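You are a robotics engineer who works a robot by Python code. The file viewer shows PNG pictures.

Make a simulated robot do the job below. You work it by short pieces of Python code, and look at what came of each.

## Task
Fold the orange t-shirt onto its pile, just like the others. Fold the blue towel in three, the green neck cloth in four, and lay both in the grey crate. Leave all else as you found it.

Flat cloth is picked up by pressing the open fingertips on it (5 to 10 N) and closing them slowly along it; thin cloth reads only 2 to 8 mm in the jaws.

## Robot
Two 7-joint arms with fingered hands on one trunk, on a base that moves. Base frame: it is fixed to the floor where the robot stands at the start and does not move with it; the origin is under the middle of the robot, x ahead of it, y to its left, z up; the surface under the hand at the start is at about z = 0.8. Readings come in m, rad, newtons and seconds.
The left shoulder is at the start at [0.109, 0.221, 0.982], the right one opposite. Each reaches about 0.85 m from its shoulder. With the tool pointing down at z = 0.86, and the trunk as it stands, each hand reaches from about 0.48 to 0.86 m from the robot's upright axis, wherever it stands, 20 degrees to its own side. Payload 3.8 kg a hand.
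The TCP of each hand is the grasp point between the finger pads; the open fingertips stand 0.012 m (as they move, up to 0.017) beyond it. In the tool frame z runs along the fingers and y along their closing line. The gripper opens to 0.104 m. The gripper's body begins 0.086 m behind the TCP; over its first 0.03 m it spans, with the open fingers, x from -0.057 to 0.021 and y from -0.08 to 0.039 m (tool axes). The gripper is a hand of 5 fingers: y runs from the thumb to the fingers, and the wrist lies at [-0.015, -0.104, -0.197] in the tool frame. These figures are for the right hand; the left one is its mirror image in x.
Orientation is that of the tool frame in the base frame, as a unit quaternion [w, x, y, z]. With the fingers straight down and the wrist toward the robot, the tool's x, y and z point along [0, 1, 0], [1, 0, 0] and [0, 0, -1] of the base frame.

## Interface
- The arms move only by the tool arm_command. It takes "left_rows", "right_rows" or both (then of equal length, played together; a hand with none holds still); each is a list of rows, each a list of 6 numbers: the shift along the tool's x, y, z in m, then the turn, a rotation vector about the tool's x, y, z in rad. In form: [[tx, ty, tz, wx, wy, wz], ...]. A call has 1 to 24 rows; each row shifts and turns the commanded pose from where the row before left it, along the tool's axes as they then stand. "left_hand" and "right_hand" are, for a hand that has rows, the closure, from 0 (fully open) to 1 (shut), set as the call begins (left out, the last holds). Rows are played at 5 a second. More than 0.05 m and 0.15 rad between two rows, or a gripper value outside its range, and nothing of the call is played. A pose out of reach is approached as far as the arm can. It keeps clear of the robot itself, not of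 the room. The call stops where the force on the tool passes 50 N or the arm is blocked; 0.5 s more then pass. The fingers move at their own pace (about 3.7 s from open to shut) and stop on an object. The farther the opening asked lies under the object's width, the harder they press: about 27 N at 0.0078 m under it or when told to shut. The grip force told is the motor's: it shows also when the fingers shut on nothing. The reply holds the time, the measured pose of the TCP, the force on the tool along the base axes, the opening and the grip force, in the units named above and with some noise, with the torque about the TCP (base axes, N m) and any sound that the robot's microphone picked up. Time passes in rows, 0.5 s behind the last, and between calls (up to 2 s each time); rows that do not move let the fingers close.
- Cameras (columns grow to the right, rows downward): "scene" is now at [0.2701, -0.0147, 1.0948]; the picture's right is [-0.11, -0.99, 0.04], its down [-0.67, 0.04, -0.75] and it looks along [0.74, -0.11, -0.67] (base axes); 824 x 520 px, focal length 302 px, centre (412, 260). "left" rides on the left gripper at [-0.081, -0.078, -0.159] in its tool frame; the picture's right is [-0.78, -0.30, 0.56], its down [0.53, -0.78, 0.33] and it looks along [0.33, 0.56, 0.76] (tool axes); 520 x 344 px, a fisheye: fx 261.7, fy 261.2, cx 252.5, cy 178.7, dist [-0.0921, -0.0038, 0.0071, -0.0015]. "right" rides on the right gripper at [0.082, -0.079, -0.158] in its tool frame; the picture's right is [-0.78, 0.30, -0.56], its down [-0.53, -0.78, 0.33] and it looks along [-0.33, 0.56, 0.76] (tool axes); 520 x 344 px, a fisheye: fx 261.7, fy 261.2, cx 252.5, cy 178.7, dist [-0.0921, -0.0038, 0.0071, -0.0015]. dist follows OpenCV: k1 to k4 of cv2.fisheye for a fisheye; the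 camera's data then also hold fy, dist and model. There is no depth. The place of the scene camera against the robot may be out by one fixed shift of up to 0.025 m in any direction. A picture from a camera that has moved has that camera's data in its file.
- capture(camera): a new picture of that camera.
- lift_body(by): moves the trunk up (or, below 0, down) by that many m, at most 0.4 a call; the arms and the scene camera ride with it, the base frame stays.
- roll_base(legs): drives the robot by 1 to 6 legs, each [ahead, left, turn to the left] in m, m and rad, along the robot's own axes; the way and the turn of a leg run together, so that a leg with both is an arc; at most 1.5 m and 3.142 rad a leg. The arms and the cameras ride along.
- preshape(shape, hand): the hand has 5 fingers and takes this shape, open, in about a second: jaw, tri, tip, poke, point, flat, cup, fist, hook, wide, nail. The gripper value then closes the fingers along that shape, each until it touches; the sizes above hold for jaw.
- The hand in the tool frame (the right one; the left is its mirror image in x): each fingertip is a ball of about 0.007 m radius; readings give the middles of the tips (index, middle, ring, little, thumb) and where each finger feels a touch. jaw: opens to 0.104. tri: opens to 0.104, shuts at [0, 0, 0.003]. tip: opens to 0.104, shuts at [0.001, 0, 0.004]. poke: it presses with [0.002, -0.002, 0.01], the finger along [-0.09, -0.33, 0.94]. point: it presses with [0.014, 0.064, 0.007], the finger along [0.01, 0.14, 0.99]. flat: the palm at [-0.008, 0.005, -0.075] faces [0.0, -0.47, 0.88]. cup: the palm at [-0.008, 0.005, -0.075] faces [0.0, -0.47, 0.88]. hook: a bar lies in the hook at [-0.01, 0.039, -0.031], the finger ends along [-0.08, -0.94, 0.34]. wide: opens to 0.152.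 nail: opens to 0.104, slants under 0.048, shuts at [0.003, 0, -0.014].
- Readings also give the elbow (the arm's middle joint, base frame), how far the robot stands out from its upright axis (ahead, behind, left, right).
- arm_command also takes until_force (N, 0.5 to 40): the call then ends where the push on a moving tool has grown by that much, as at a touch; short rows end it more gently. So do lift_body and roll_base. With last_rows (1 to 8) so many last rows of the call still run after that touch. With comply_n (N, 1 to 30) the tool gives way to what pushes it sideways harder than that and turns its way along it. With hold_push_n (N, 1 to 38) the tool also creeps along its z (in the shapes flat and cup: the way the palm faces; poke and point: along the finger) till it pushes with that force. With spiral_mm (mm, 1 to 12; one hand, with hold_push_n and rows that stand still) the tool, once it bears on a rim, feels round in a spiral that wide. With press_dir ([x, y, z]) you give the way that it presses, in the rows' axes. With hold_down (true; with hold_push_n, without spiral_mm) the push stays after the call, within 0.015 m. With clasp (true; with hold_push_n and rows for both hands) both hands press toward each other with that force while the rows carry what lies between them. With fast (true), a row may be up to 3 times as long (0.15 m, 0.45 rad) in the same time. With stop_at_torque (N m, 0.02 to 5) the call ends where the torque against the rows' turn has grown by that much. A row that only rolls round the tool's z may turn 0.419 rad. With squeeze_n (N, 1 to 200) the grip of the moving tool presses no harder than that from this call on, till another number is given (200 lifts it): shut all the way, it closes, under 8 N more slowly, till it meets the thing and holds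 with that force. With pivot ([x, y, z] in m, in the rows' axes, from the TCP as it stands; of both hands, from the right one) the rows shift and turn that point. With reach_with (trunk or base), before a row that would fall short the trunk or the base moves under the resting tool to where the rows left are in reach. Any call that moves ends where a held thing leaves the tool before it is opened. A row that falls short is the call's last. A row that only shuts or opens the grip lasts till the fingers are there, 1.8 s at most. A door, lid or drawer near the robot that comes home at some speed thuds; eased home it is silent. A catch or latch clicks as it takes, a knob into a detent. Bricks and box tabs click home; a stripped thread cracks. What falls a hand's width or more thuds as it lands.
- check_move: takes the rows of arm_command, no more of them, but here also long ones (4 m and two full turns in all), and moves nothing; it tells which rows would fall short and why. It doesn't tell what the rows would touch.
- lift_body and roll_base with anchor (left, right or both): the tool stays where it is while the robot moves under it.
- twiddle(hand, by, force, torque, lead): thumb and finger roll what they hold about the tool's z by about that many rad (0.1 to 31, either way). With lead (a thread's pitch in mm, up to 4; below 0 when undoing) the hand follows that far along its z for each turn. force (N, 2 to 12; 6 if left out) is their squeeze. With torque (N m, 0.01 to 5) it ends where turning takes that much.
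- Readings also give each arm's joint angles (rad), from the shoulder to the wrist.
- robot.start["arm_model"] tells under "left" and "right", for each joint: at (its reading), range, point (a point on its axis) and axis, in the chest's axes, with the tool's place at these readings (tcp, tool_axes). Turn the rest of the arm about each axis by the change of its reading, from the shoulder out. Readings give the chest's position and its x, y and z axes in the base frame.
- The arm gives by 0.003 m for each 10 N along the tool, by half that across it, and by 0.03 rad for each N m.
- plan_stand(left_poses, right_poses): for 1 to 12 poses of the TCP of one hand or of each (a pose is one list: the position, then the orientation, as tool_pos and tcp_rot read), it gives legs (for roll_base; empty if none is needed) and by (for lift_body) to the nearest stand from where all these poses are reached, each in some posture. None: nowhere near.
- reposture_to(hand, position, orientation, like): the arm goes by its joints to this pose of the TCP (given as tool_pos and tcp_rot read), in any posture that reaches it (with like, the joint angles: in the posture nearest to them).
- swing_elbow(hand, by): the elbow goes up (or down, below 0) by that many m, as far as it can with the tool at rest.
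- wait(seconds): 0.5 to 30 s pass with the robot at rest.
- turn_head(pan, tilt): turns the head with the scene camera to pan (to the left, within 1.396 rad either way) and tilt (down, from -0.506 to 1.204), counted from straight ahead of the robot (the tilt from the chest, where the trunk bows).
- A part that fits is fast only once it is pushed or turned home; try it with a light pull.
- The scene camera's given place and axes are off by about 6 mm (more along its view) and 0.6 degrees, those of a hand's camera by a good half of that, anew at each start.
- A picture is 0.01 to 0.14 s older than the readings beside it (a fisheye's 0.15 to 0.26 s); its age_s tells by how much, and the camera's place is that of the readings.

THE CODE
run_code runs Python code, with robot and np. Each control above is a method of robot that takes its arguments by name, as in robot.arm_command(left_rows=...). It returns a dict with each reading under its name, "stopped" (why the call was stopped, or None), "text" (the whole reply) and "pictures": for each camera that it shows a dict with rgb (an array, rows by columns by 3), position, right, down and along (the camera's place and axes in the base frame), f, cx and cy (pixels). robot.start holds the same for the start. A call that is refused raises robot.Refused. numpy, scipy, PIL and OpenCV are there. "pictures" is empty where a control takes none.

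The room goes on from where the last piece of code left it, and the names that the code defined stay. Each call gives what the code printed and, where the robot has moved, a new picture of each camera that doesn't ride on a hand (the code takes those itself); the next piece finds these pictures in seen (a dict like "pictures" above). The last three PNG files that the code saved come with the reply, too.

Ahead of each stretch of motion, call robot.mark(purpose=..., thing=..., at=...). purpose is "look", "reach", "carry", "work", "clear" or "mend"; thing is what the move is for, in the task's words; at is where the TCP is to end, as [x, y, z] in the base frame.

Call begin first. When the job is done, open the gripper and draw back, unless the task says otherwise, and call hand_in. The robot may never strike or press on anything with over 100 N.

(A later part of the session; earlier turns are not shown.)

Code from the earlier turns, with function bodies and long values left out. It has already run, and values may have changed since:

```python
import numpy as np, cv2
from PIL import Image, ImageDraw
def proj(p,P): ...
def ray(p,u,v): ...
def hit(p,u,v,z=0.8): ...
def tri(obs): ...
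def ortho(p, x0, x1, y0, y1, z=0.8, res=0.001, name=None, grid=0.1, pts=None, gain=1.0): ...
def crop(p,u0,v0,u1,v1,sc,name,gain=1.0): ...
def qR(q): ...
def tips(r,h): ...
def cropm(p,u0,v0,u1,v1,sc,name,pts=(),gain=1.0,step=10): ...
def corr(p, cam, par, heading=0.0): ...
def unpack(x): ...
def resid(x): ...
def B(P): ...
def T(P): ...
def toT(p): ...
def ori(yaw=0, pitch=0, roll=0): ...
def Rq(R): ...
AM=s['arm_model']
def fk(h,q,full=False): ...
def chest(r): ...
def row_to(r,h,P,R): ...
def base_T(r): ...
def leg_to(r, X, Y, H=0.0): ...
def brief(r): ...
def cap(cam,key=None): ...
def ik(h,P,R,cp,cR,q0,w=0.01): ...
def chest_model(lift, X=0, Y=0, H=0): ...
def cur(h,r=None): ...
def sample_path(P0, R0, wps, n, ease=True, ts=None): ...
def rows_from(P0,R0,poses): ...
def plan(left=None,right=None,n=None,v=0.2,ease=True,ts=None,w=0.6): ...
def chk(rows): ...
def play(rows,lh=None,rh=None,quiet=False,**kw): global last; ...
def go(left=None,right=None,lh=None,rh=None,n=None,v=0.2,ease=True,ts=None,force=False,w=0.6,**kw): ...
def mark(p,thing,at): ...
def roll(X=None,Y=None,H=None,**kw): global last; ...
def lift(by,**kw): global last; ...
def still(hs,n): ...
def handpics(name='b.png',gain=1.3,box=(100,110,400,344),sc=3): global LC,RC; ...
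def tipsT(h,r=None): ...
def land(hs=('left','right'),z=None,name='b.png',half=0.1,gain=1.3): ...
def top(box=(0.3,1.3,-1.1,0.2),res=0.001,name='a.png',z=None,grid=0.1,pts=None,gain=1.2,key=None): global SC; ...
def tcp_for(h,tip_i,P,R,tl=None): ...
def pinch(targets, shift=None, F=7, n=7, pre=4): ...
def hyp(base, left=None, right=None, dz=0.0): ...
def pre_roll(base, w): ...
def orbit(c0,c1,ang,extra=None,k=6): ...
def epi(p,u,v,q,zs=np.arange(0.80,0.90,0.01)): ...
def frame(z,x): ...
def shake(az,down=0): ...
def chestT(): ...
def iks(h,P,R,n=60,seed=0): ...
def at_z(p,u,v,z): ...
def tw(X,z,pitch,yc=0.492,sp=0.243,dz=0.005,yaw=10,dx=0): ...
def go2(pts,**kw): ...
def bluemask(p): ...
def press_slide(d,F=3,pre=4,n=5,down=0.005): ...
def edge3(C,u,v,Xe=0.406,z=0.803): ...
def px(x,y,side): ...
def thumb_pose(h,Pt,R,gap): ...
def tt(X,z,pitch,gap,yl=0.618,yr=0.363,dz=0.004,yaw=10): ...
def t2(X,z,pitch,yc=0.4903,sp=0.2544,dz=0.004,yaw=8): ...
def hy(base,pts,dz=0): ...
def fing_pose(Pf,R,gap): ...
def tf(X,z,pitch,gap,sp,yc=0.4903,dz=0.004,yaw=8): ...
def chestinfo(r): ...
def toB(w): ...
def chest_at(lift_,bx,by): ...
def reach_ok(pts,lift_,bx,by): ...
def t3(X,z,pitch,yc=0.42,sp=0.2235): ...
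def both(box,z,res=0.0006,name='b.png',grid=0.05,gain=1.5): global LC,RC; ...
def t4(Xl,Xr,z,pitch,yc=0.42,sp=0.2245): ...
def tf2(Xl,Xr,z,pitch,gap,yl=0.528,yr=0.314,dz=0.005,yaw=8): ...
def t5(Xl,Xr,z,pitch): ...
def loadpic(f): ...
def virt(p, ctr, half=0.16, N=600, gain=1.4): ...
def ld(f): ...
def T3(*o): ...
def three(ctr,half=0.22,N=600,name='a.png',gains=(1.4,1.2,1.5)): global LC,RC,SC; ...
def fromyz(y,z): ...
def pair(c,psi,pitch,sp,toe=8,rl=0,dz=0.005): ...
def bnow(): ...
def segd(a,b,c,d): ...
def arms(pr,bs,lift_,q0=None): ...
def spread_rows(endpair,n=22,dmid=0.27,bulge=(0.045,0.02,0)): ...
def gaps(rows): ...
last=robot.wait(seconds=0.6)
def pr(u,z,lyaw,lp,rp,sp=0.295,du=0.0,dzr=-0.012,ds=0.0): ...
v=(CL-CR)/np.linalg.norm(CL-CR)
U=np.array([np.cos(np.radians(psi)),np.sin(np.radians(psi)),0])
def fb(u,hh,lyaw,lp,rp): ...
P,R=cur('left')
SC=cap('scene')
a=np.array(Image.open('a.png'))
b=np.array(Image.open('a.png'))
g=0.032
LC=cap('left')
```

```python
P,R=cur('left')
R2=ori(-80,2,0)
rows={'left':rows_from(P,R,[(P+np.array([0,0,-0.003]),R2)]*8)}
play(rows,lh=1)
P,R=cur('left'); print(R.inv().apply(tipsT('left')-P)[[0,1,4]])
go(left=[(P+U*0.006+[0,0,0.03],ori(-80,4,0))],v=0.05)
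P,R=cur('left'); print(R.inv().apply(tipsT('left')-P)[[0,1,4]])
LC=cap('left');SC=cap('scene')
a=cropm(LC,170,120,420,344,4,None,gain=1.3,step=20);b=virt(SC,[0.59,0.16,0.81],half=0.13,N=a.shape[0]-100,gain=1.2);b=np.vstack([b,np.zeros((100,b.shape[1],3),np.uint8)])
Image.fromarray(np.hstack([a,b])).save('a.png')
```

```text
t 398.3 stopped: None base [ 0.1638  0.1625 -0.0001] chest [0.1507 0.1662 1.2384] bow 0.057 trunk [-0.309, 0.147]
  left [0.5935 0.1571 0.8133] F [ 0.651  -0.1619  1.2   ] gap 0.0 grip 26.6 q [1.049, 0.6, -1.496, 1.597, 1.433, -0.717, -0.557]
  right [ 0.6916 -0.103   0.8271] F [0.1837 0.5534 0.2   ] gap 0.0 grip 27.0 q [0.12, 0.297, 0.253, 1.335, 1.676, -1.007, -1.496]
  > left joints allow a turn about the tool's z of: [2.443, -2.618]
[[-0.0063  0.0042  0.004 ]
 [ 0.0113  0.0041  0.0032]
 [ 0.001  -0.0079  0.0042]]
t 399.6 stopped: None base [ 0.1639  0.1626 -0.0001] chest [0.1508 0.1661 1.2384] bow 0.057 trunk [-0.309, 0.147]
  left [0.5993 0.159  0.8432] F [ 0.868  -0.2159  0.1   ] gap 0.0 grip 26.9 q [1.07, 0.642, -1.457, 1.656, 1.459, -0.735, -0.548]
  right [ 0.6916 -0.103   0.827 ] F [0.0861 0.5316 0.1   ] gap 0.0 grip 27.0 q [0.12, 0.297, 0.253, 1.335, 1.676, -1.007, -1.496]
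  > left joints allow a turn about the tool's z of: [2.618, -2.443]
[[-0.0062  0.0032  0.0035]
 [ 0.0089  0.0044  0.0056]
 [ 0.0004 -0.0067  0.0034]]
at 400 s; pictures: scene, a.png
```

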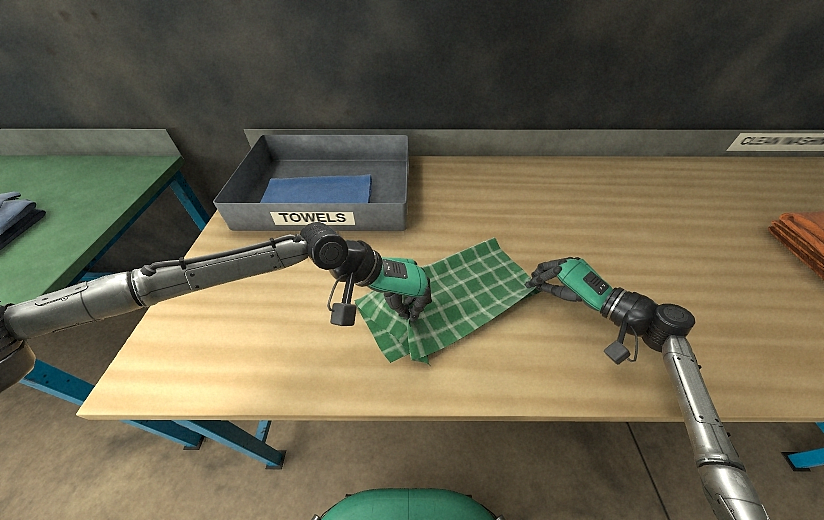

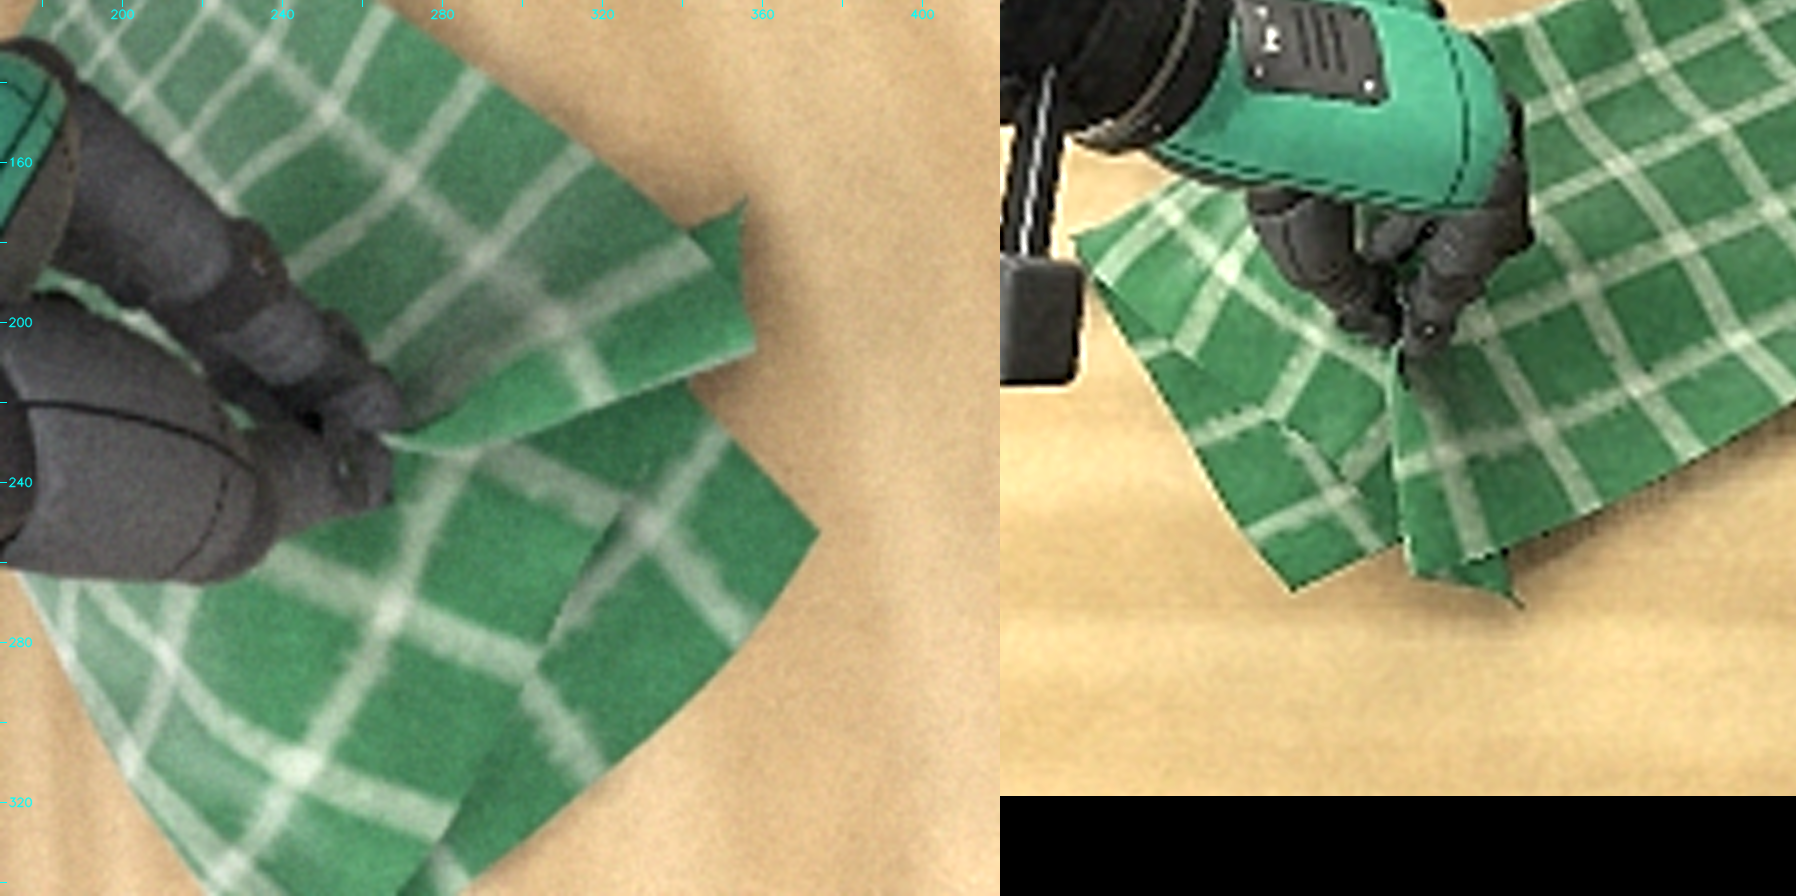

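```python
go(left=[([0.617,0.170,0.846],ori(-76,4,0)),([0.629,0.177,0.836],ori(-72,3,0)),([0.627,0.177,0.82],ori(-70,2,0))],v=0.05)
LC=cap('left');SC=cap('scene')
a=ortho(LC,0.48,0.78,0.02,0.32,z=0.803,res=0.00035,name='a.png',grid=0.02,gain=1.3); a=np.array(Image.open('a.png'))
b=ortho(SC,0.48,0.78,0.02,0.32,z=0.803,res=0.00035,name='a.png',grid=0.02,gain=1.3); b=np.array(Image.open('a.png'))
Image.fromarray(np.hstack([a,b])).save('a.png')
```

```text
t 403.7 stopped: None base [ 0.1639  0.1626 -0.0001] chest [0.151  0.1662 1.2381] bow 0.057 trunk [-0.309, 0.147]
  left [0.627  0.1773 0.8197] F [ 0.9771 -0.7038  0.4   ] gap 0.0 grip 27.2 q [1.073, 0.632, -1.492, 1.583, 1.347, -0.672, -0.374]
  right [ 0.6917 -0.1029  0.8269] F [0.0207 0.8244 0.1   ] gap 0.0 grip 27.2 q [0.12, 0.297, 0.253, 1.337, 1.674, -1.007, -1.494]
  > left joints allow a turn about the tool's z of: [2.443, -3.491]
at 404 s; pictures: scene, a.png
```

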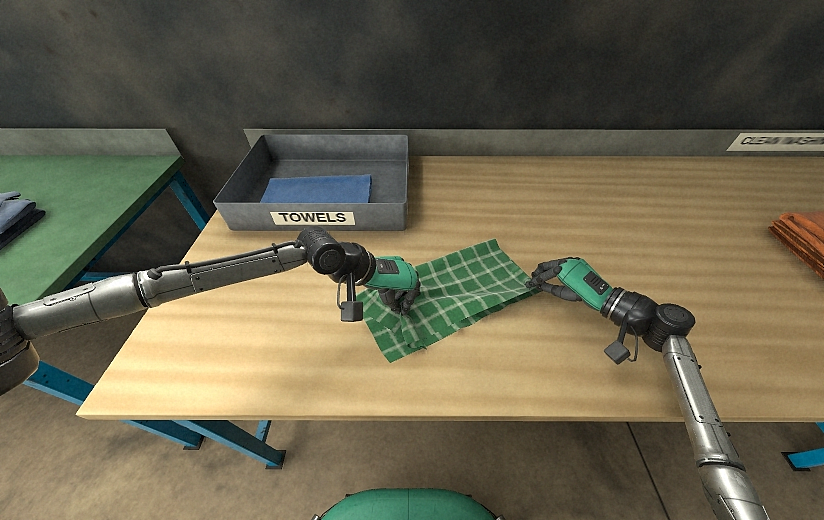

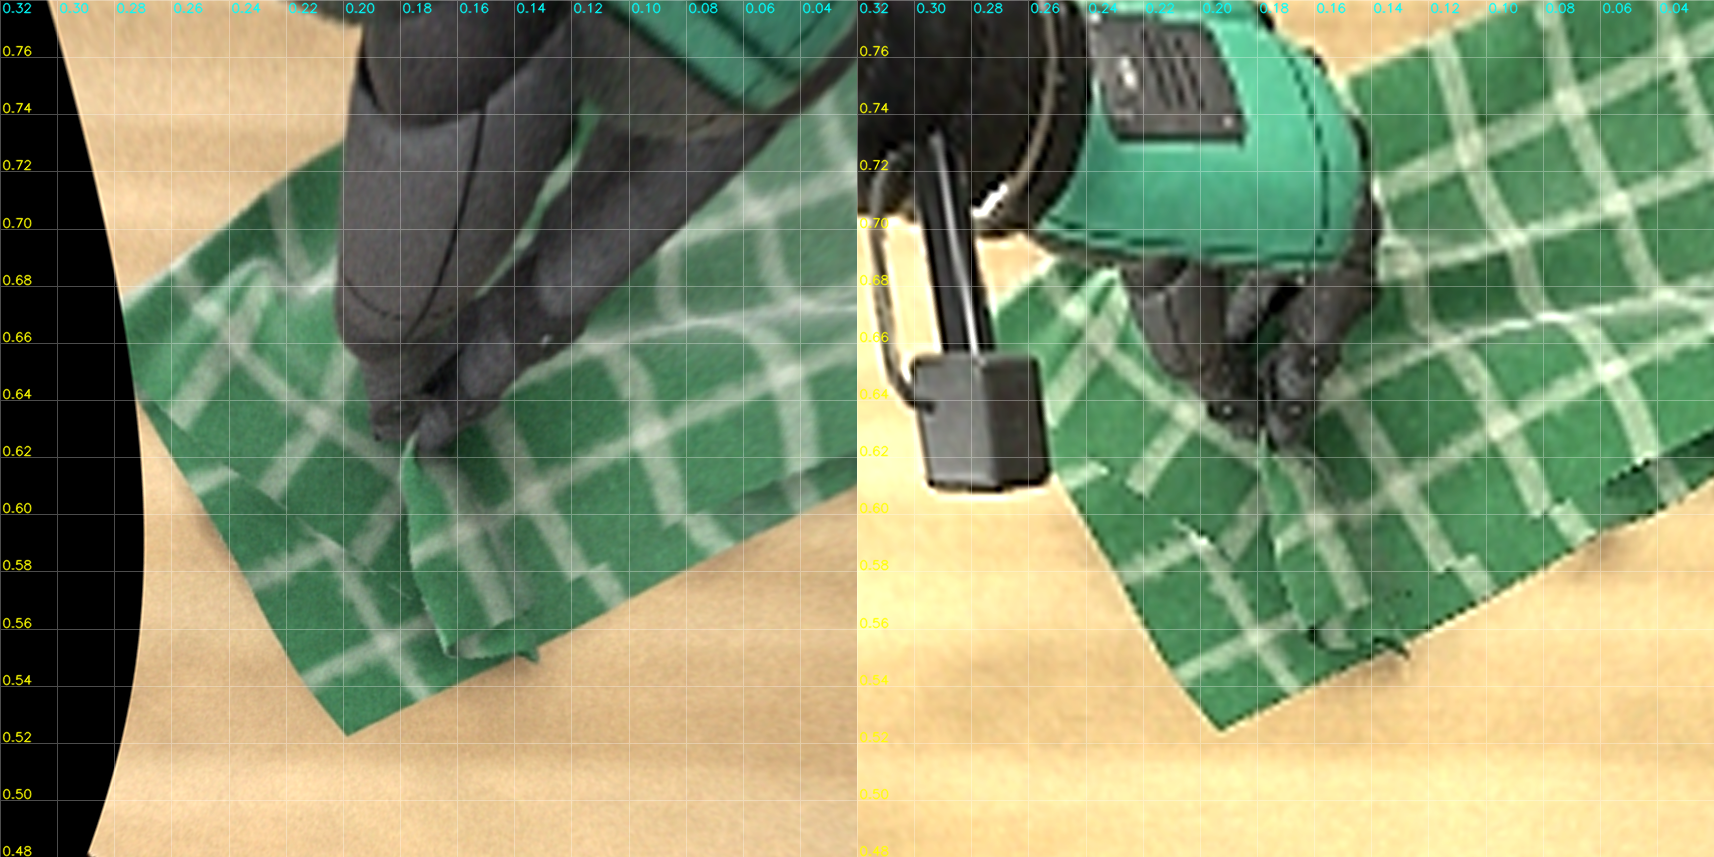

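```python
mark('clear','green neck cloth',[0.62,0.20,0.86])
PL,RL=cur('left');PR,RR=cur('right')
gl=0.052; gr=0.024
Wl=[];Wr=[]
ey=RL.apply([0,1,0]); ey[2]=0
ezr=RR.apply([0,0,1]); eyr=RR.apply([0,1,0])
for k in range(1,12):
    t=0.2*k; gg=min(gl,0.028*t)
    Wl.append((np.array([PL[0],PL[1],0.8125])-ey*gg/2,ori(-70,2,0)))
    g2=min(gr,0.028*t); back=0.04*np.clip((k-3)/8,0,1)
    Wr.append((PR+eyr*g2/2*np.array([0,0,1])-U*back-v*back*0.3+[0,0,-0.002+0.3*back],RR))
rows={'left':rows_from(PL,RL,Wl),'right':rows_from(PR,RR,Wr)};print(chk(rows))
play(rows,lh=1-gl/0.104,rh=1-gr/0.104)
PL,RL=cur('left');PR,RR=cur('right')
go(left=[(PL+[0,0.005,0.03],RL),(PL+[0.01,0.04,0.085],RL)],right=[(PR+[-0.005,-0.005,0.02],RR),(PR+[-0.03,-0.01,0.07],ori(25,30,0))],v=0.12)
top(box=(0.45,0.90,-0.2,0.35),z=0.803,res=0.0005,grid=0.05)
```

```text
every row is in reach
t 406.3 stopped: None base [ 0.1638  0.1625 -0.0001] chest [0.1509 0.1662 1.2381] bow 0.057 trunk [-0.309, 0.147]
  left [0.6184 0.2022 0.8129] F [ 0.9656 -0.194   0.1   ] gap 0.0522 grip 0.0 q [1.045, 0.705, -1.484, 1.623, 1.37, -0.66, -0.408]
  right [ 0.6617 -0.1335  0.845 ] F [0.2273 0.3582 0.2   ] gap 0.0253 grip 0.1 q [0.026, 0.342, 0.326, 1.44, 1.712, -1.059, -1.452]
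  > left joints allow a turn about the tool's z of: [2.618, -2.443]
  > right joints allow a turn about the tool's z of: [1.222, -2.094]
t 407.8 stopped: None base [ 0.1639  0.1627 -0.0001] chest [0.151  0.1661 1.2379] bow 0.058 trunk [-0.309, 0.147]
  left [0.6275 0.2413 0.8979] F [ 0.8898 -0.3134  0.1   ] gap 0.0522 grip 0.1 q [1.143, 0.859, -1.386, 1.773, 1.497, -0.812, -0.433]
  right [ 0.632  -0.1428  0.9143] F [0.3789 0.597  0.6   ] gap 0.0253 grip 0.0 q [-0.222, 0.447, 0.339, 1.995, 1.204, -0.834, -0.724]
  > left joints allow a turn about the tool's z of: [2.618, -3.142]
  > right joints allow a turn about the tool's z of: [0.873, -3.142]
at 408 s; pictures: scene, a.png
```

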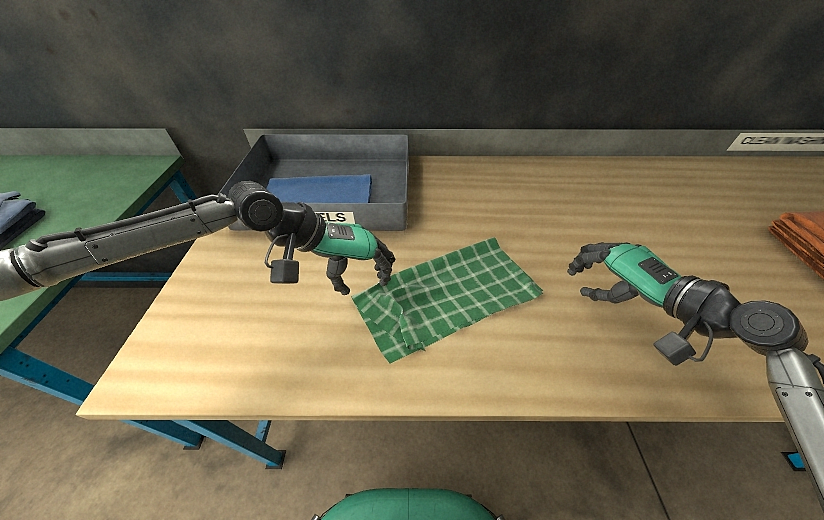

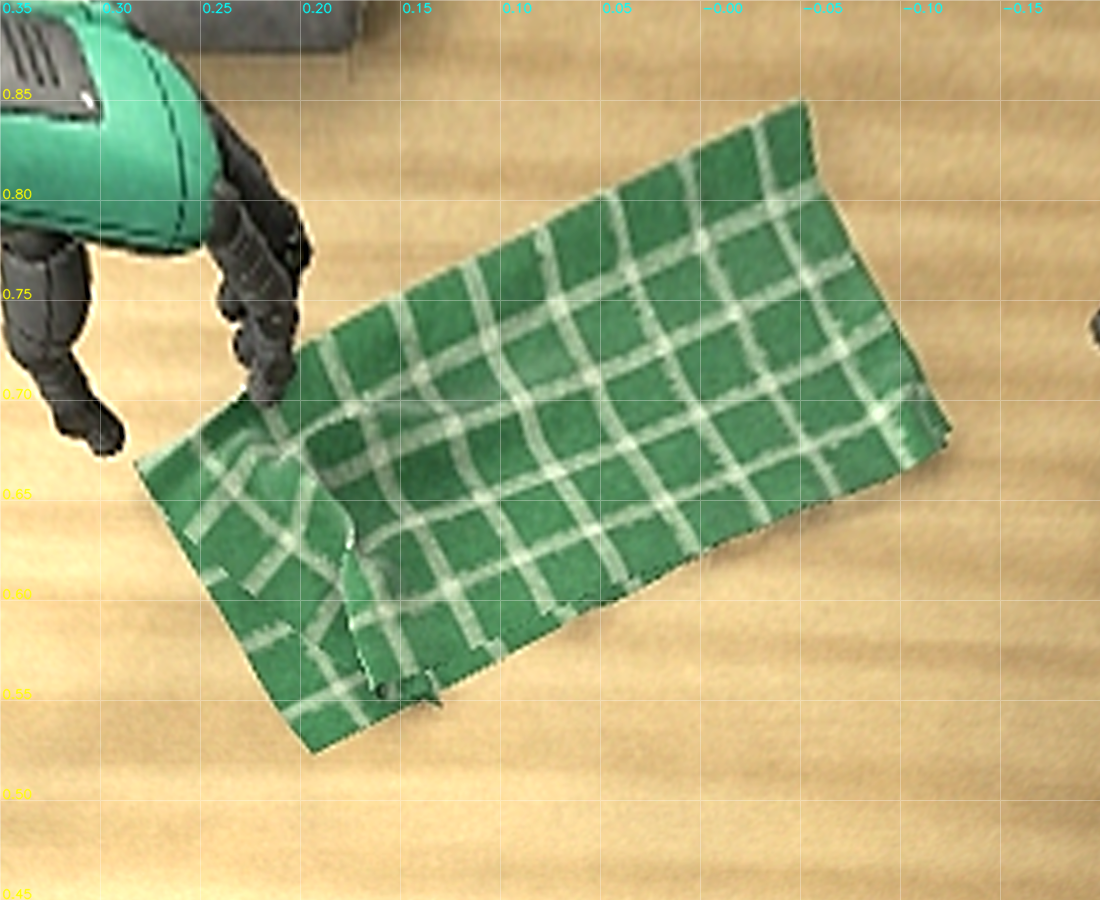

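```python
print(cur('left')[0], cur('right')[0])
top(box=(0.40,0.95,-0.25,0.40))
```

```text
[0.6275 0.2413 0.8979] [ 0.632  -0.1428  0.9143]
at 408 s; pictures: a.png
```

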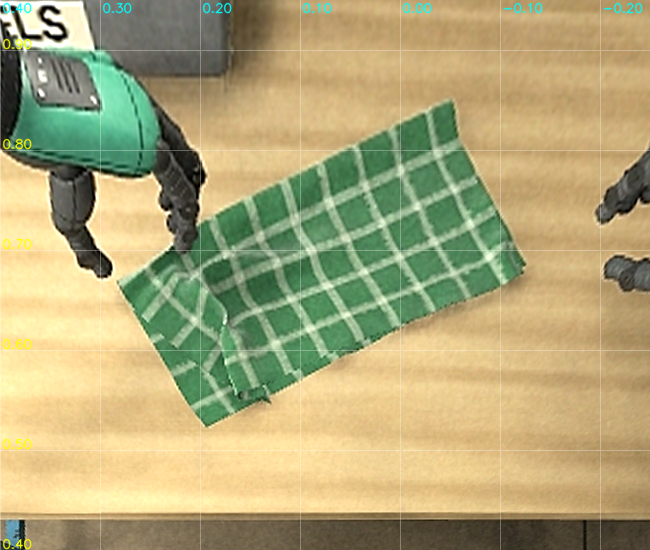

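```python
from PIL import Image
cl=cap('left'); cr=cap('right')
im=Image.fromarray(cl['rgb']).resize((1300,860),Image.LANCZOS); im.save('b.png')
top(box=(0.48,0.76,0.02,0.32),res=0.0004,grid=0.05)
```

```text
at 408 s; pictures: b.png, a.png
```

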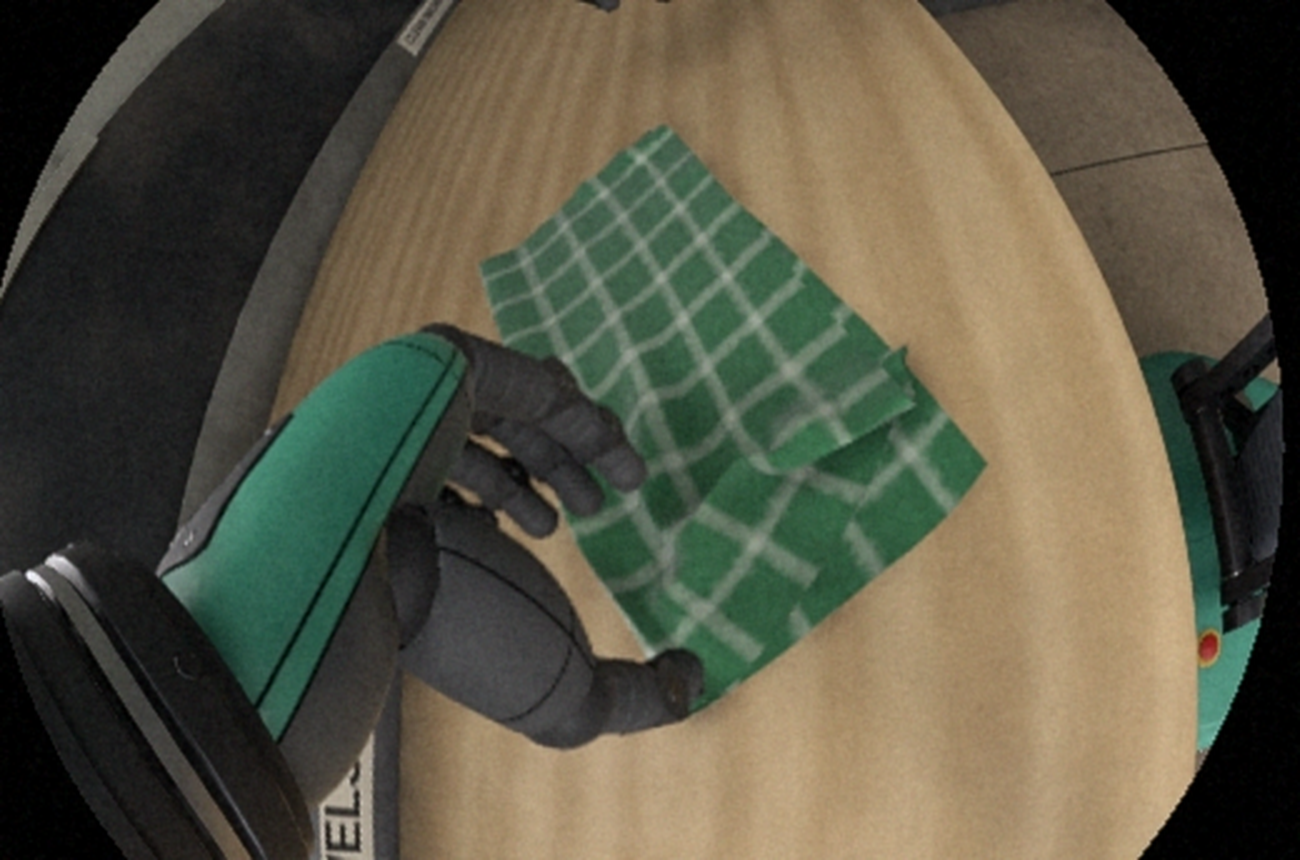

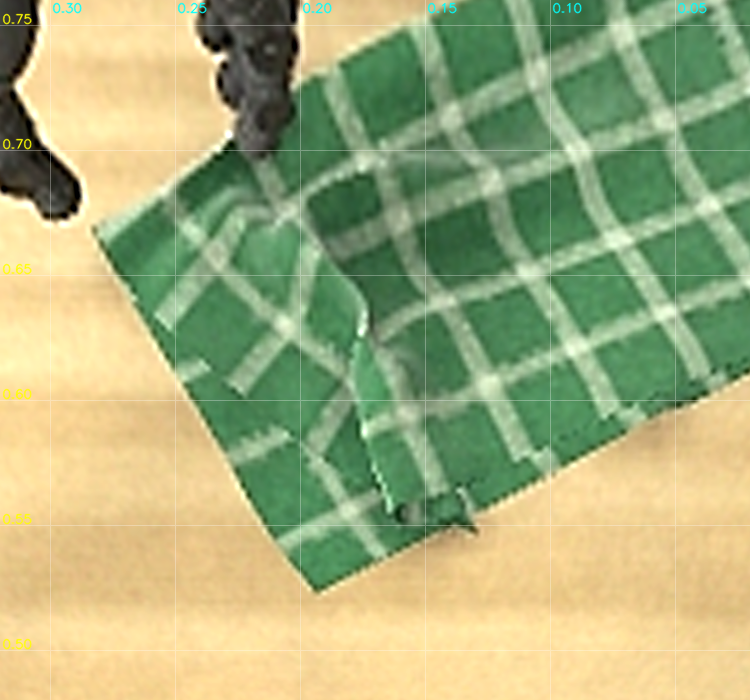

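```python
am=robot.start['arm_model']
RG={h:np.array([j['range'] for j in am[h]['joints']]) if isinstance(am[h],dict) and 'joints' in am[h] else None for h in ('left','right')}
print(RG)
cm=np.array([0.6875,0.076,0.83])
for bs in [(0.2,0.3,-20),(0.2,0.35,-30),(0.2,0.42,-35),(0.2,0.46,-25),(0.2,0.46,-40),(0.2,0.38,-15),(0.22,0.46,0),(0.18,0.25,-25)]:
  for lf in (0.09,0.225):
    pr=pair(cm,-63.5,4,0.136,toe=12,rl=12)
    o,d=arms(pr,bs,lf)
    print(bs,lf,'fd %.3f'%d,[(np.round(o[h][0],2).tolist(),np.round(o[h][1],3)) for h in o])
```

```text
{'left': None, 'right': None}
(0.2, 0.3, -20) 0.09 fd 0.281 [([0.95, 0.18, -0.46, 1.44, 0.97, -1.45, -0.34], np.float64(0.0)), ([0.58, 0.31, -0.65, 2.22, -0.14, -1.88, 1.22], np.float64(0.0))]
(0.2, 0.3, -20) 0.225 fd 0.264 [([0.85, 0.09, -0.55, 0.85, 1.06, -1.1, -0.73], np.float64(0.0)), ([0.29, 0.3, -0.68, 1.83, -0.24, -1.42, 1.33], np.float64(0.0))]
(0.2, 0.35, -30) 0.09 fd 0.287 [([0.9, 0.28, -0.39, 1.51, 0.93, -1.43, -0.26], np.float64(0.0)), ([0.68, 0.25, -0.68, 2.07, -0.05, -1.76, 1.11], np.float64(0.0))]
(0.2, 0.35, -30) 0.225 fd 0.276 [([0.79, 0.19, -0.5, 0.96, 1.02, -1.07, -0.6], np.float64(0.0)), ([0.41, 0.23, -0.71, 1.68, -0.15, -1.3, 1.19], np.float64(0.0))]
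(0.2, 0.42, -35) 0.09 fd 0.290 [([0.96, 0.22, -0.39, 1.39, 0.86, -1.38, -0.22], np.float64(0.0)), ([0.74, 0.27, -0.62, 1.95, 0.07, -1.63, 1.01], np.float64(0.0))]
(0.2, 0.42, -35) 0.225 fd 0.281 [([0.89, 0.11, -0.48, 0.75, 0.99, -0.99, -0.6], np.float64(0.0)), ([0.5, 0.23, -0.67, 1.54, -0.03, -1.18, 1.06], np.float64(0.0))]
(0.2, 0.46, -25) 0.09 fd 0.287 [([1.2, -0.1, -0.51, 0.93, 0.82, -1.25, -0.34], np.float64(0.0)), ([0.61, 0.52, -0.39, 2.06, 0.19, -1.61, 1.02], np.float64(0.0))]
(0.2, 0.46, -25) 0.225 fd 0.258 [([1.09, -0.18, -0.74, 0.36, 1.14, -0.85, -0.69], np.float64(0.048)), ([0.39, 0.45, -0.5, 1.65, 0.05, -1.17, 1.08], np.float64(0.0))]
(0.2, 0.46, -40) 0.09 fd 0.292 [([0.98, 0.24, -0.37, 1.35, 0.83, -1.35, -0.19], np.float64(0.0)), ([0.82, 0.23, -0.62, 1.81, 0.12, -1.54, 0.92], np.float64(0.0))]
(0.2, 0.46, -40) 0.225 fd 0.283 [([0.93, 0.11, -0.45, 0.67, 0.97, -0.94, -0.58], np.float64(0.0)), ([0.6, 0.17, -0.68, 1.38, 0.03, -1.09, 0.96], np.float64(0.0))]
(0.2, 0.38, -15) 0.09 fd 0.281 [([1.15, -0.12, -0.56, 1.03, 0.88, -1.32, -0.4], np.float64(0.0)), ([0.45, 0.57, -0.36, 2.29, 0.09, -1.77, 1.2], np.float64(0.0))]
(0.2, 0.38, -15) 0.225 fd 0.256 [([1.06, -0.21, -0.72, 0.42, 1.15, -0.93, -0.79], np.float64(0.03)), ([0.21, 0.51, -0.47, 1.89, -0.08, -1.32, 1.29], np.float64(0.0))]
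(0.22, 0.46, 0) 0.09 fd 0.300 [([1.64, -0.37, -1.61, 0.63, 1.91, -0.76, -0.38], np.float64(0.054)), ([-0.36, 0.83, 0.55, 2.45, 0.43, -1.5, 1.24], np.float64(0.0))]
(0.22, 0.46, 0) 0.225 fd 0.291 [([1.22, -0.37, -1.66, 0.47, 1.91, -0.58, -0.63], np.float64(0.105)), ([-0.36, 0.91, 0.03, 2.06, 0.15, -1.15, 1.5], np.float64(0.0))]
(0.18, 0.25, -25) 0.09 fd 0.277 [([0.85, 0.39, -0.33, 1.57, 1.07, -1.49, -0.37], np.float64(0.0)), ([0.68, 0.1, -0.82, 2.04, -0.23, -1.88, 1.23], np.float64(0.0))]
(0.18, 0.25, -25) 0.225 fd 0.258 [([0.73, 0.3, -0.46, 1.04, 1.12, -1.16, -0.73], np.float64(0.0)), ([0.4, 0.11, -0.81, 1.66, -0.31, -1.43, 1.34], np.float64(0.0))]
at 408 s; pictures: none, as the robot has not moved
```

```python
for h in ('left','right'): print(h,np.round(AM[h]['range'],2).tolist(), np.round(last[h+'_joint angles'],2))
print({k:last[k] for k in last if 'stand' in k or 'out' in k})
for bs in [(0.2,0.40,-35),(0.2,0.46,-40),(0.19,0.33,-30)]:
  for toe,rl in ((12,12),(8,10),(5,6)):
    pr0=pair(cm+[0,0,0.08],-63.5,4,0.18,toe=toe,rl=rl); pr=pair(cm-[0,0,0.018],-63.5,4,0.136,toe=toe,rl=rl)
    print(bs,toe,rl,hy(bs,[pr0,pr]))
```

```text
left [[-1.15, 2.97], [-0.4, 2.57], [-2.57, 2.57], [0.03, 2.51], [-2.86, 2.86], [-2.01, 2.01], [-3.0, 3.0]] [ 1.14  0.86 -1.39  1.77  1.5  -0.81 -0.43]
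right [[-1.15, 2.97], [-0.4, 2.57], [-2.57, 2.57], [0.03, 2.51], [-2.86, 2.86], [-2.01, 2.01], [-3.0, 3.0]] [-0.22  0.45  0.34  2.    1.2  -0.83 -0.72]
{"left joints allow a turn about the tool's z of": [2.618, -3.142], "right joints allow a turn about the tool's z of": [0.873, -3.142], 'stands out': [0.53, 0.36, 0.49, 0.46]}
(0.2, 0.4, -35) 12 12 every row is in reach
(0.2, 0.4, -35) 8 10 every row is in reach
(0.2, 0.4, -35) 5 6 every row is in reach
(0.2, 0.46, -40) 12 12 every row is in reach
(0.2, 0.46, -40) 8 10 every row is in reach
(0.2, 0.46, -40) 5 6 every row is in reach
(0.19, 0.33, -30) 12 12 every row is in reach
(0.19, 0.33, -30) 8 10 every row is in reach
(0.19, 0.33, -30) 5 6 every row is in reach
at 408 s; pictures: scene
```

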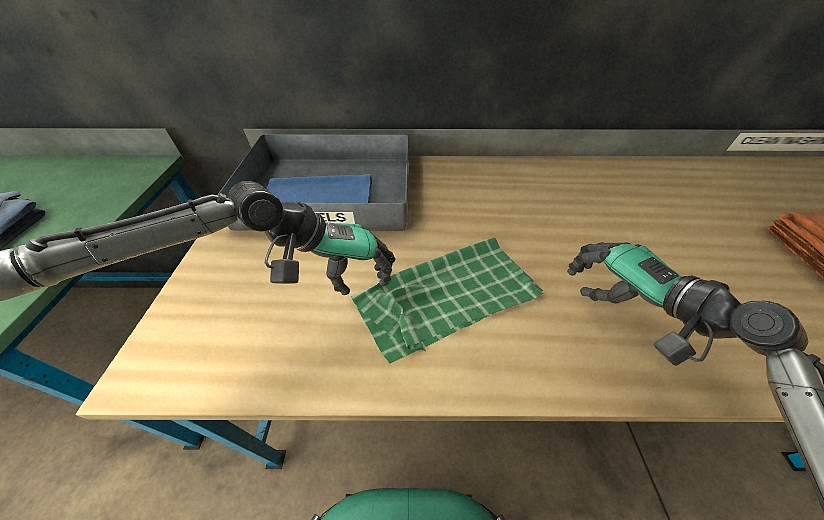

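```python
mark('reach','green neck cloth',[0.6875,0.076,0.85])
roll(X=0.19,Y=0.37,H=np.radians(-31))
print(bnow(),cur('left')[0],cur('right')[0])
top(box=(0.48,0.90,-0.18,0.32),res=0.0006,grid=0.05)
```

```text
t 410.1 stopped: None base [ 0.1877  0.3759 -0.5321] chest [0.1785 0.3808 1.2379] bow 0.043 trunk [-0.309, 0.147]
  left [0.6272 0.2025 0.8981] F [ 0.6188 -0.4765  0.2   ] gap 0.0522 grip 0.1 q [1.143, 0.859, -1.386, 1.772, 1.499, -0.813, -0.433]
  right [ 0.4349 -0.1309  0.9145] F [0.4007 0.4994 0.3   ] gap 0.0253 grip 0.0 q [-0.222, 0.447, 0.339, 1.991, 1.21, -0.834, -0.73]
(np.float64(0.1877202428950226), np.float64(0.3759028603342009), np.float64(-30.486426193837907)) [0.6272 0.2025 0.8981] [ 0.4349 -0.1309  0.9145]
at 410 s; pictures: scene, a.png
```

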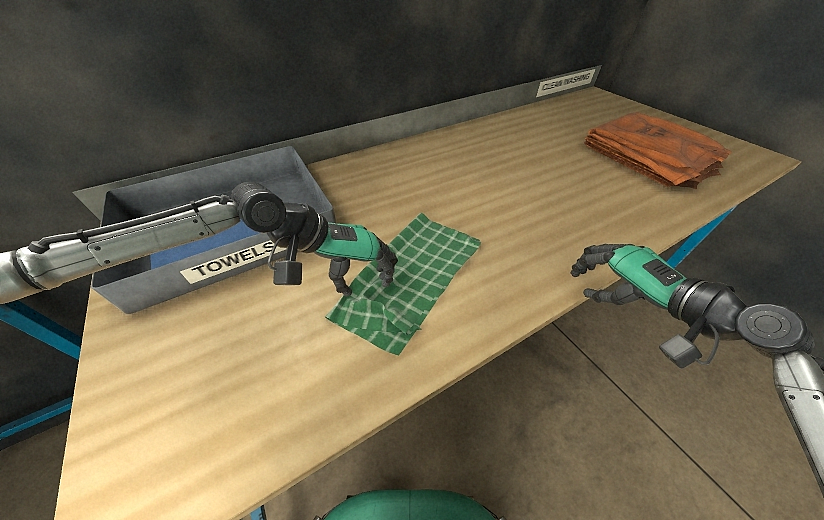

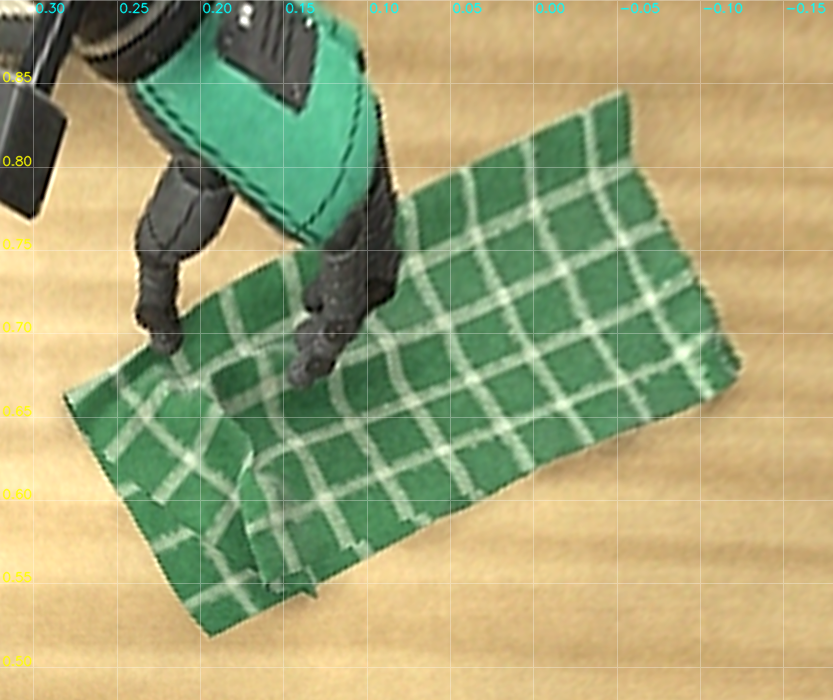

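```python
def camd(pr):
    a=np.array(pr[0][0])+pr[0][1].apply([-0.081,-0.078,-0.159]); b=np.array(pr[1][0])+pr[1][1].apply([0.082,-0.079,-0.158]); return round(float(np.linalg.norm(a-b)),3)
cm=np.array([0.6845,0.0755,0.0]); PSI=-64.3
pr1=pair(cm+[0,0,0.845],PSI,4,0.14,toe=12,rl=12)
print(camd(pr1),camd(pair(cm+[0,0,0.812],PSI,4,0.133,toe=12,rl=12)))
mid=((np.array([0.72,0.135,0.895]),ori(-85,3,-8)),(np.array([0.56,0.0,0.90]),ori(-35,12,9)))
rows=plan([mid[0],pr1[0]],[mid[1],pr1[1]],None,0.2,True,None,0.6)
print(chk(rows),gaps(rows))
mark('reach','green neck cloth',pr1[0][0])
play(rows,0.565,0.565)
print(np.round(tipsT('left'),3)); print(np.round(tipsT('right'),3))
both((0.52,0.84,-0.06,0.22),0.805,res=0.0005)
```

```text
0.086 0.079
every row is in reach [0.366 0.34  0.31  0.279 0.249 0.219 0.193 0.171 0.153 0.14 ]
t 412.5 stopped: None base [ 0.1876  0.3756 -0.5321] chest [0.1785 0.3793 1.2379] bow 0.043 trunk [-0.309, 0.147]
  left [0.7467 0.1043 0.8453] F [ 0.6407 -0.5741  0.1   ] gap 0.0458 grip 0.1 q [1.136, 0.365, -1.272, 0.869, 1.691, -0.778, -0.534]
  right [0.6215 0.0447 0.8502] F [ 0.3364 -0.1297  0.2   ] gap 0.0448 grip 0.0 q [0.37, 0.147, -0.572, 1.682, -0.194, -1.3, 1.045]
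  > left joints allow a turn about the tool's z of: [0.349, -1.92]
  > right joints allow a turn about the tool's z of: [1.222, -3.142]
[[0.747 0.074 0.845]
 [0.763 0.077 0.841]
 [0.78  0.081 0.842]
 [0.796 0.083 0.852]
 [0.739 0.134 0.84 ]]
[[ 0.645  0.026  0.85 ]
 [ 0.632  0.014  0.845]
 [ 0.619  0.004  0.847]
 [ 0.606 -0.007  0.856]
 [ 0.603  0.068  0.845]]
at 412 s; pictures: scene, b.png
```

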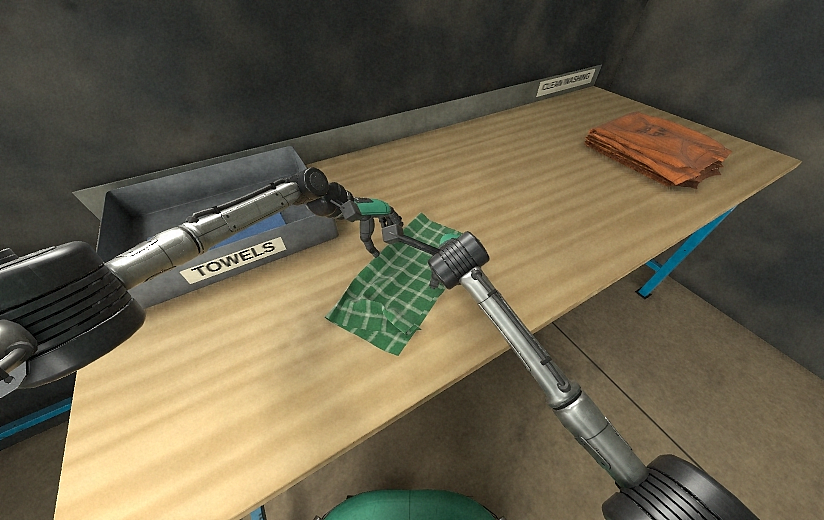

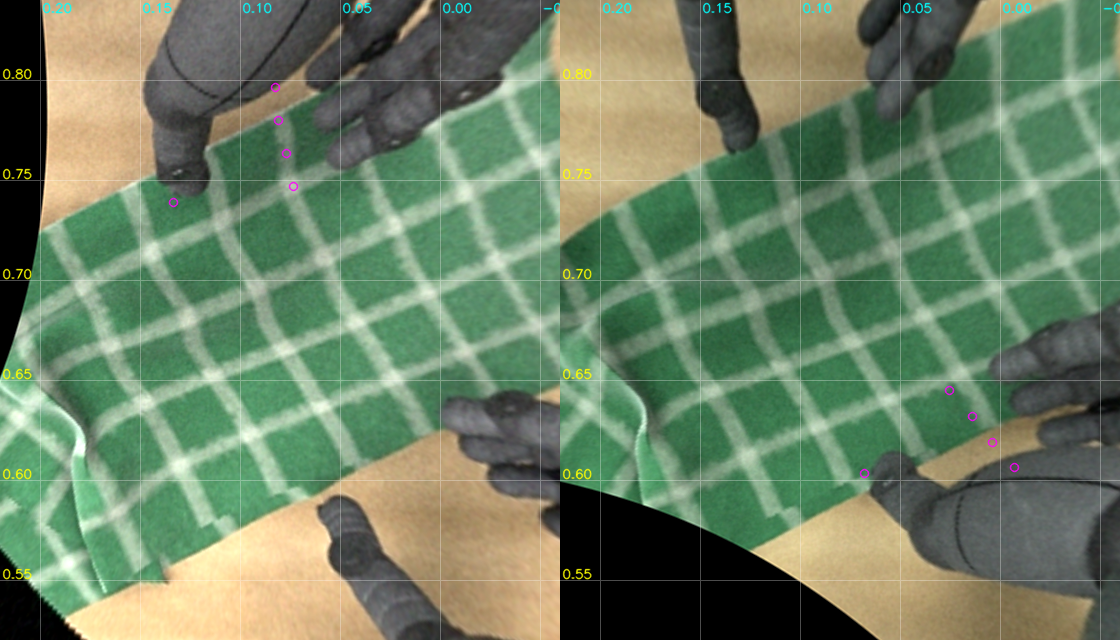

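```python
PL=np.array([0.747,0.109,0.823]); PR=np.array([0.632,0.055,0.828])
mark('reach','green neck cloth',[0.747,0.109,0.812])
go(left=[(PL,cur('left')[1])],right=[(PR,cur('right')[1])],n=3,quiet=True)
pinch({'left':(PL-[0,0,0.006],None),'right':(PR-[0,0,0.006],None)},F=7,n=9,pre=4)
for h in ('left','right'):
    P,R=cur(h); print(h,np.round(R.inv().apply(np.array(tipsT(h))-P),3))
LC=cap('left');RC=cap('right')
Image.fromarray(np.hstack([virt(LC,cur('left')[0],0.09,600),virt(RC,cur('right')[0],0.09,600)])).save('b.png')
```

```text
{'left': (array([0.7452, 0.1083, 0.812 ]), 5.9), 'right': (array([0.6334, 0.0556, 0.8165]), 8.3)} None
t 419.5 stopped: None base [ 0.1876  0.3756 -0.5321] chest [0.1763 0.3802 1.238 ] bow 0.041 trunk [-0.309, 0.147]
  left [0.7445 0.1066 0.8116] F [-0.5511 -1.6602  8.3   ] gap 0.0 grip 26.4 q [1.082, 0.304, -1.239, 0.749, 1.721, -0.75, -0.656]
  right [0.6343 0.0557 0.8165] F [0.5844 1.0528 6.4   ] gap 0.0 grip 26.8 q [0.424, 0.171, -0.681, 1.55, -0.18, -1.211, 1.175]
  > left_touch: [-, -, [0.0323, -0.0017, 0.0086], -, -]
  > left joints allow a turn about the tool's z of: [0.175, -0.175]
  > right joints allow a turn about the tool's z of: [1.745, -2.618]
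left [[-0.007  0.005  0.005]
 [ 0.013  0.003  0.005]
 [ 0.028 -0.     0.   ]
 [ 0.042  0.002 -0.012]
 [-0.001 -0.008  0.005]]
right [[ 0.007  0.005  0.005]
 [-0.012  0.001  0.003]
 [-0.026 -0.001 -0.   ]
 [-0.043  0.002 -0.012]
 [ 0.001 -0.009  0.003]]
at 420 s; pictures: scene, b.png
```

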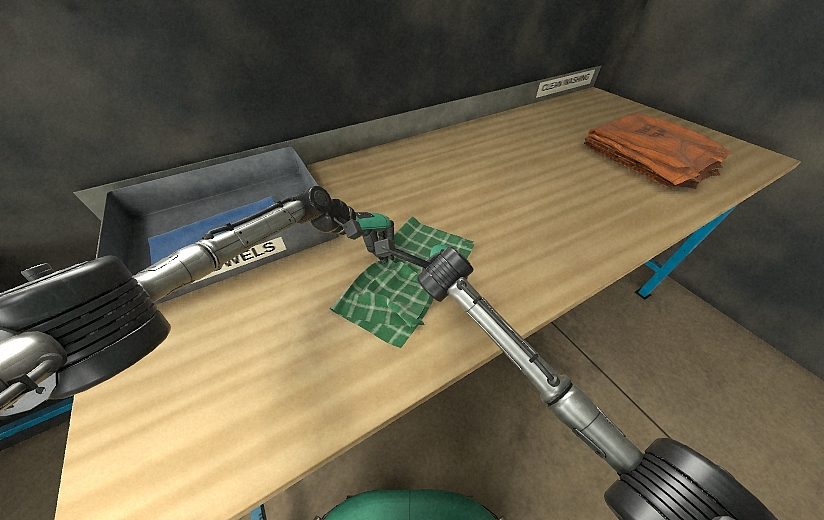

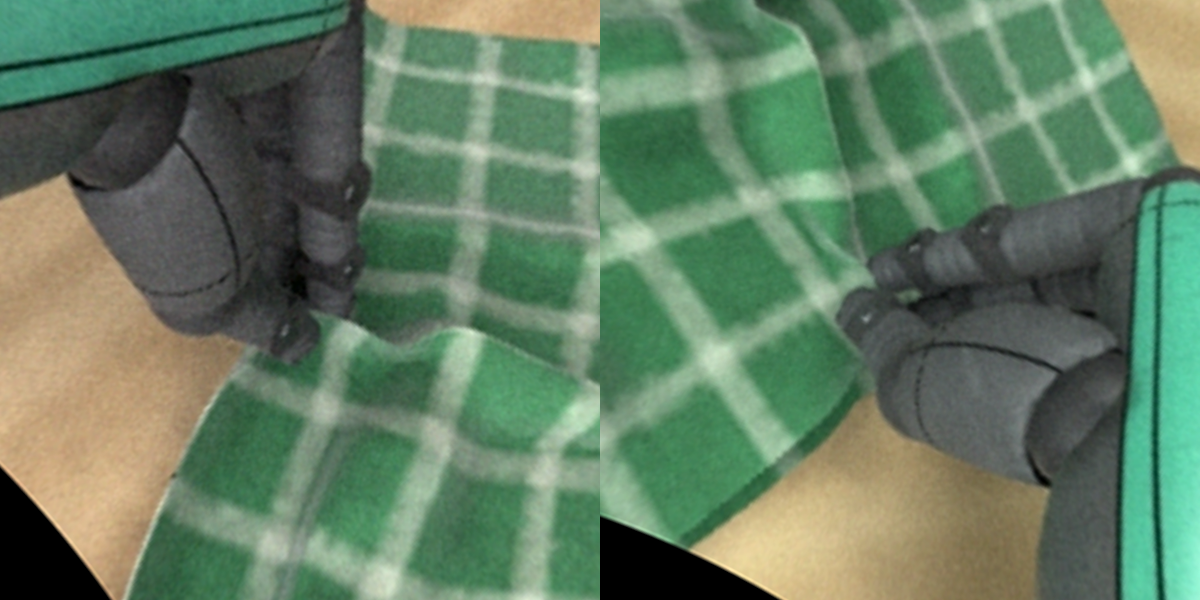

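```python
mark('work','green neck cloth',[0.69,0.083,0.90])
c0=np.array([0.6894,0.081,0])
go2([pair(c0+[0,0,0.83],PSI,4,0.124,toe=12,rl=12),pair(c0+[0,0,0.90],PSI,4,0.128,toe=12,rl=12)],v=0.09)
LC=cap('left');RC=cap('right')
Image.fromarray(np.hstack([virt(LC,c0+[0,0,0.85],0.17,650),virt(RC,c0+[0,0,0.85],0.17,650)])).save('b.png')
SC=cap('scene'); Image.fromarray(virt(SC,c0+[0,0,0.85],0.2,700,1.1)).save('a.png')
```

```text
t 421.3 stopped: None base [ 0.1876  0.3756 -0.5321] chest [0.1779 0.3794 1.2384] bow 0.043 trunk [-0.309, 0.147]
  left [0.748  0.1097 0.8948] F [ 0.1963 -0.8783  0.1   ] gap 0.0 grip 12.2 q [1.189, 0.449, -1.262, 1.025, 1.632, -0.838, -0.391]
  right [0.6323 0.0529 0.9005] F [0.6395 0.3479 0.    ] gap 0.0 grip 27.3 q [0.527, 0.215, -0.684, 1.73, -0.077, -1.449, 1.124]
  > left joints allow a turn about the tool's z of: [0.524, -2.094]
  > right joints allow a turn about the tool's z of: [1.222, -3.316]
at 422 s; pictures: scene, b.png, a.png
```

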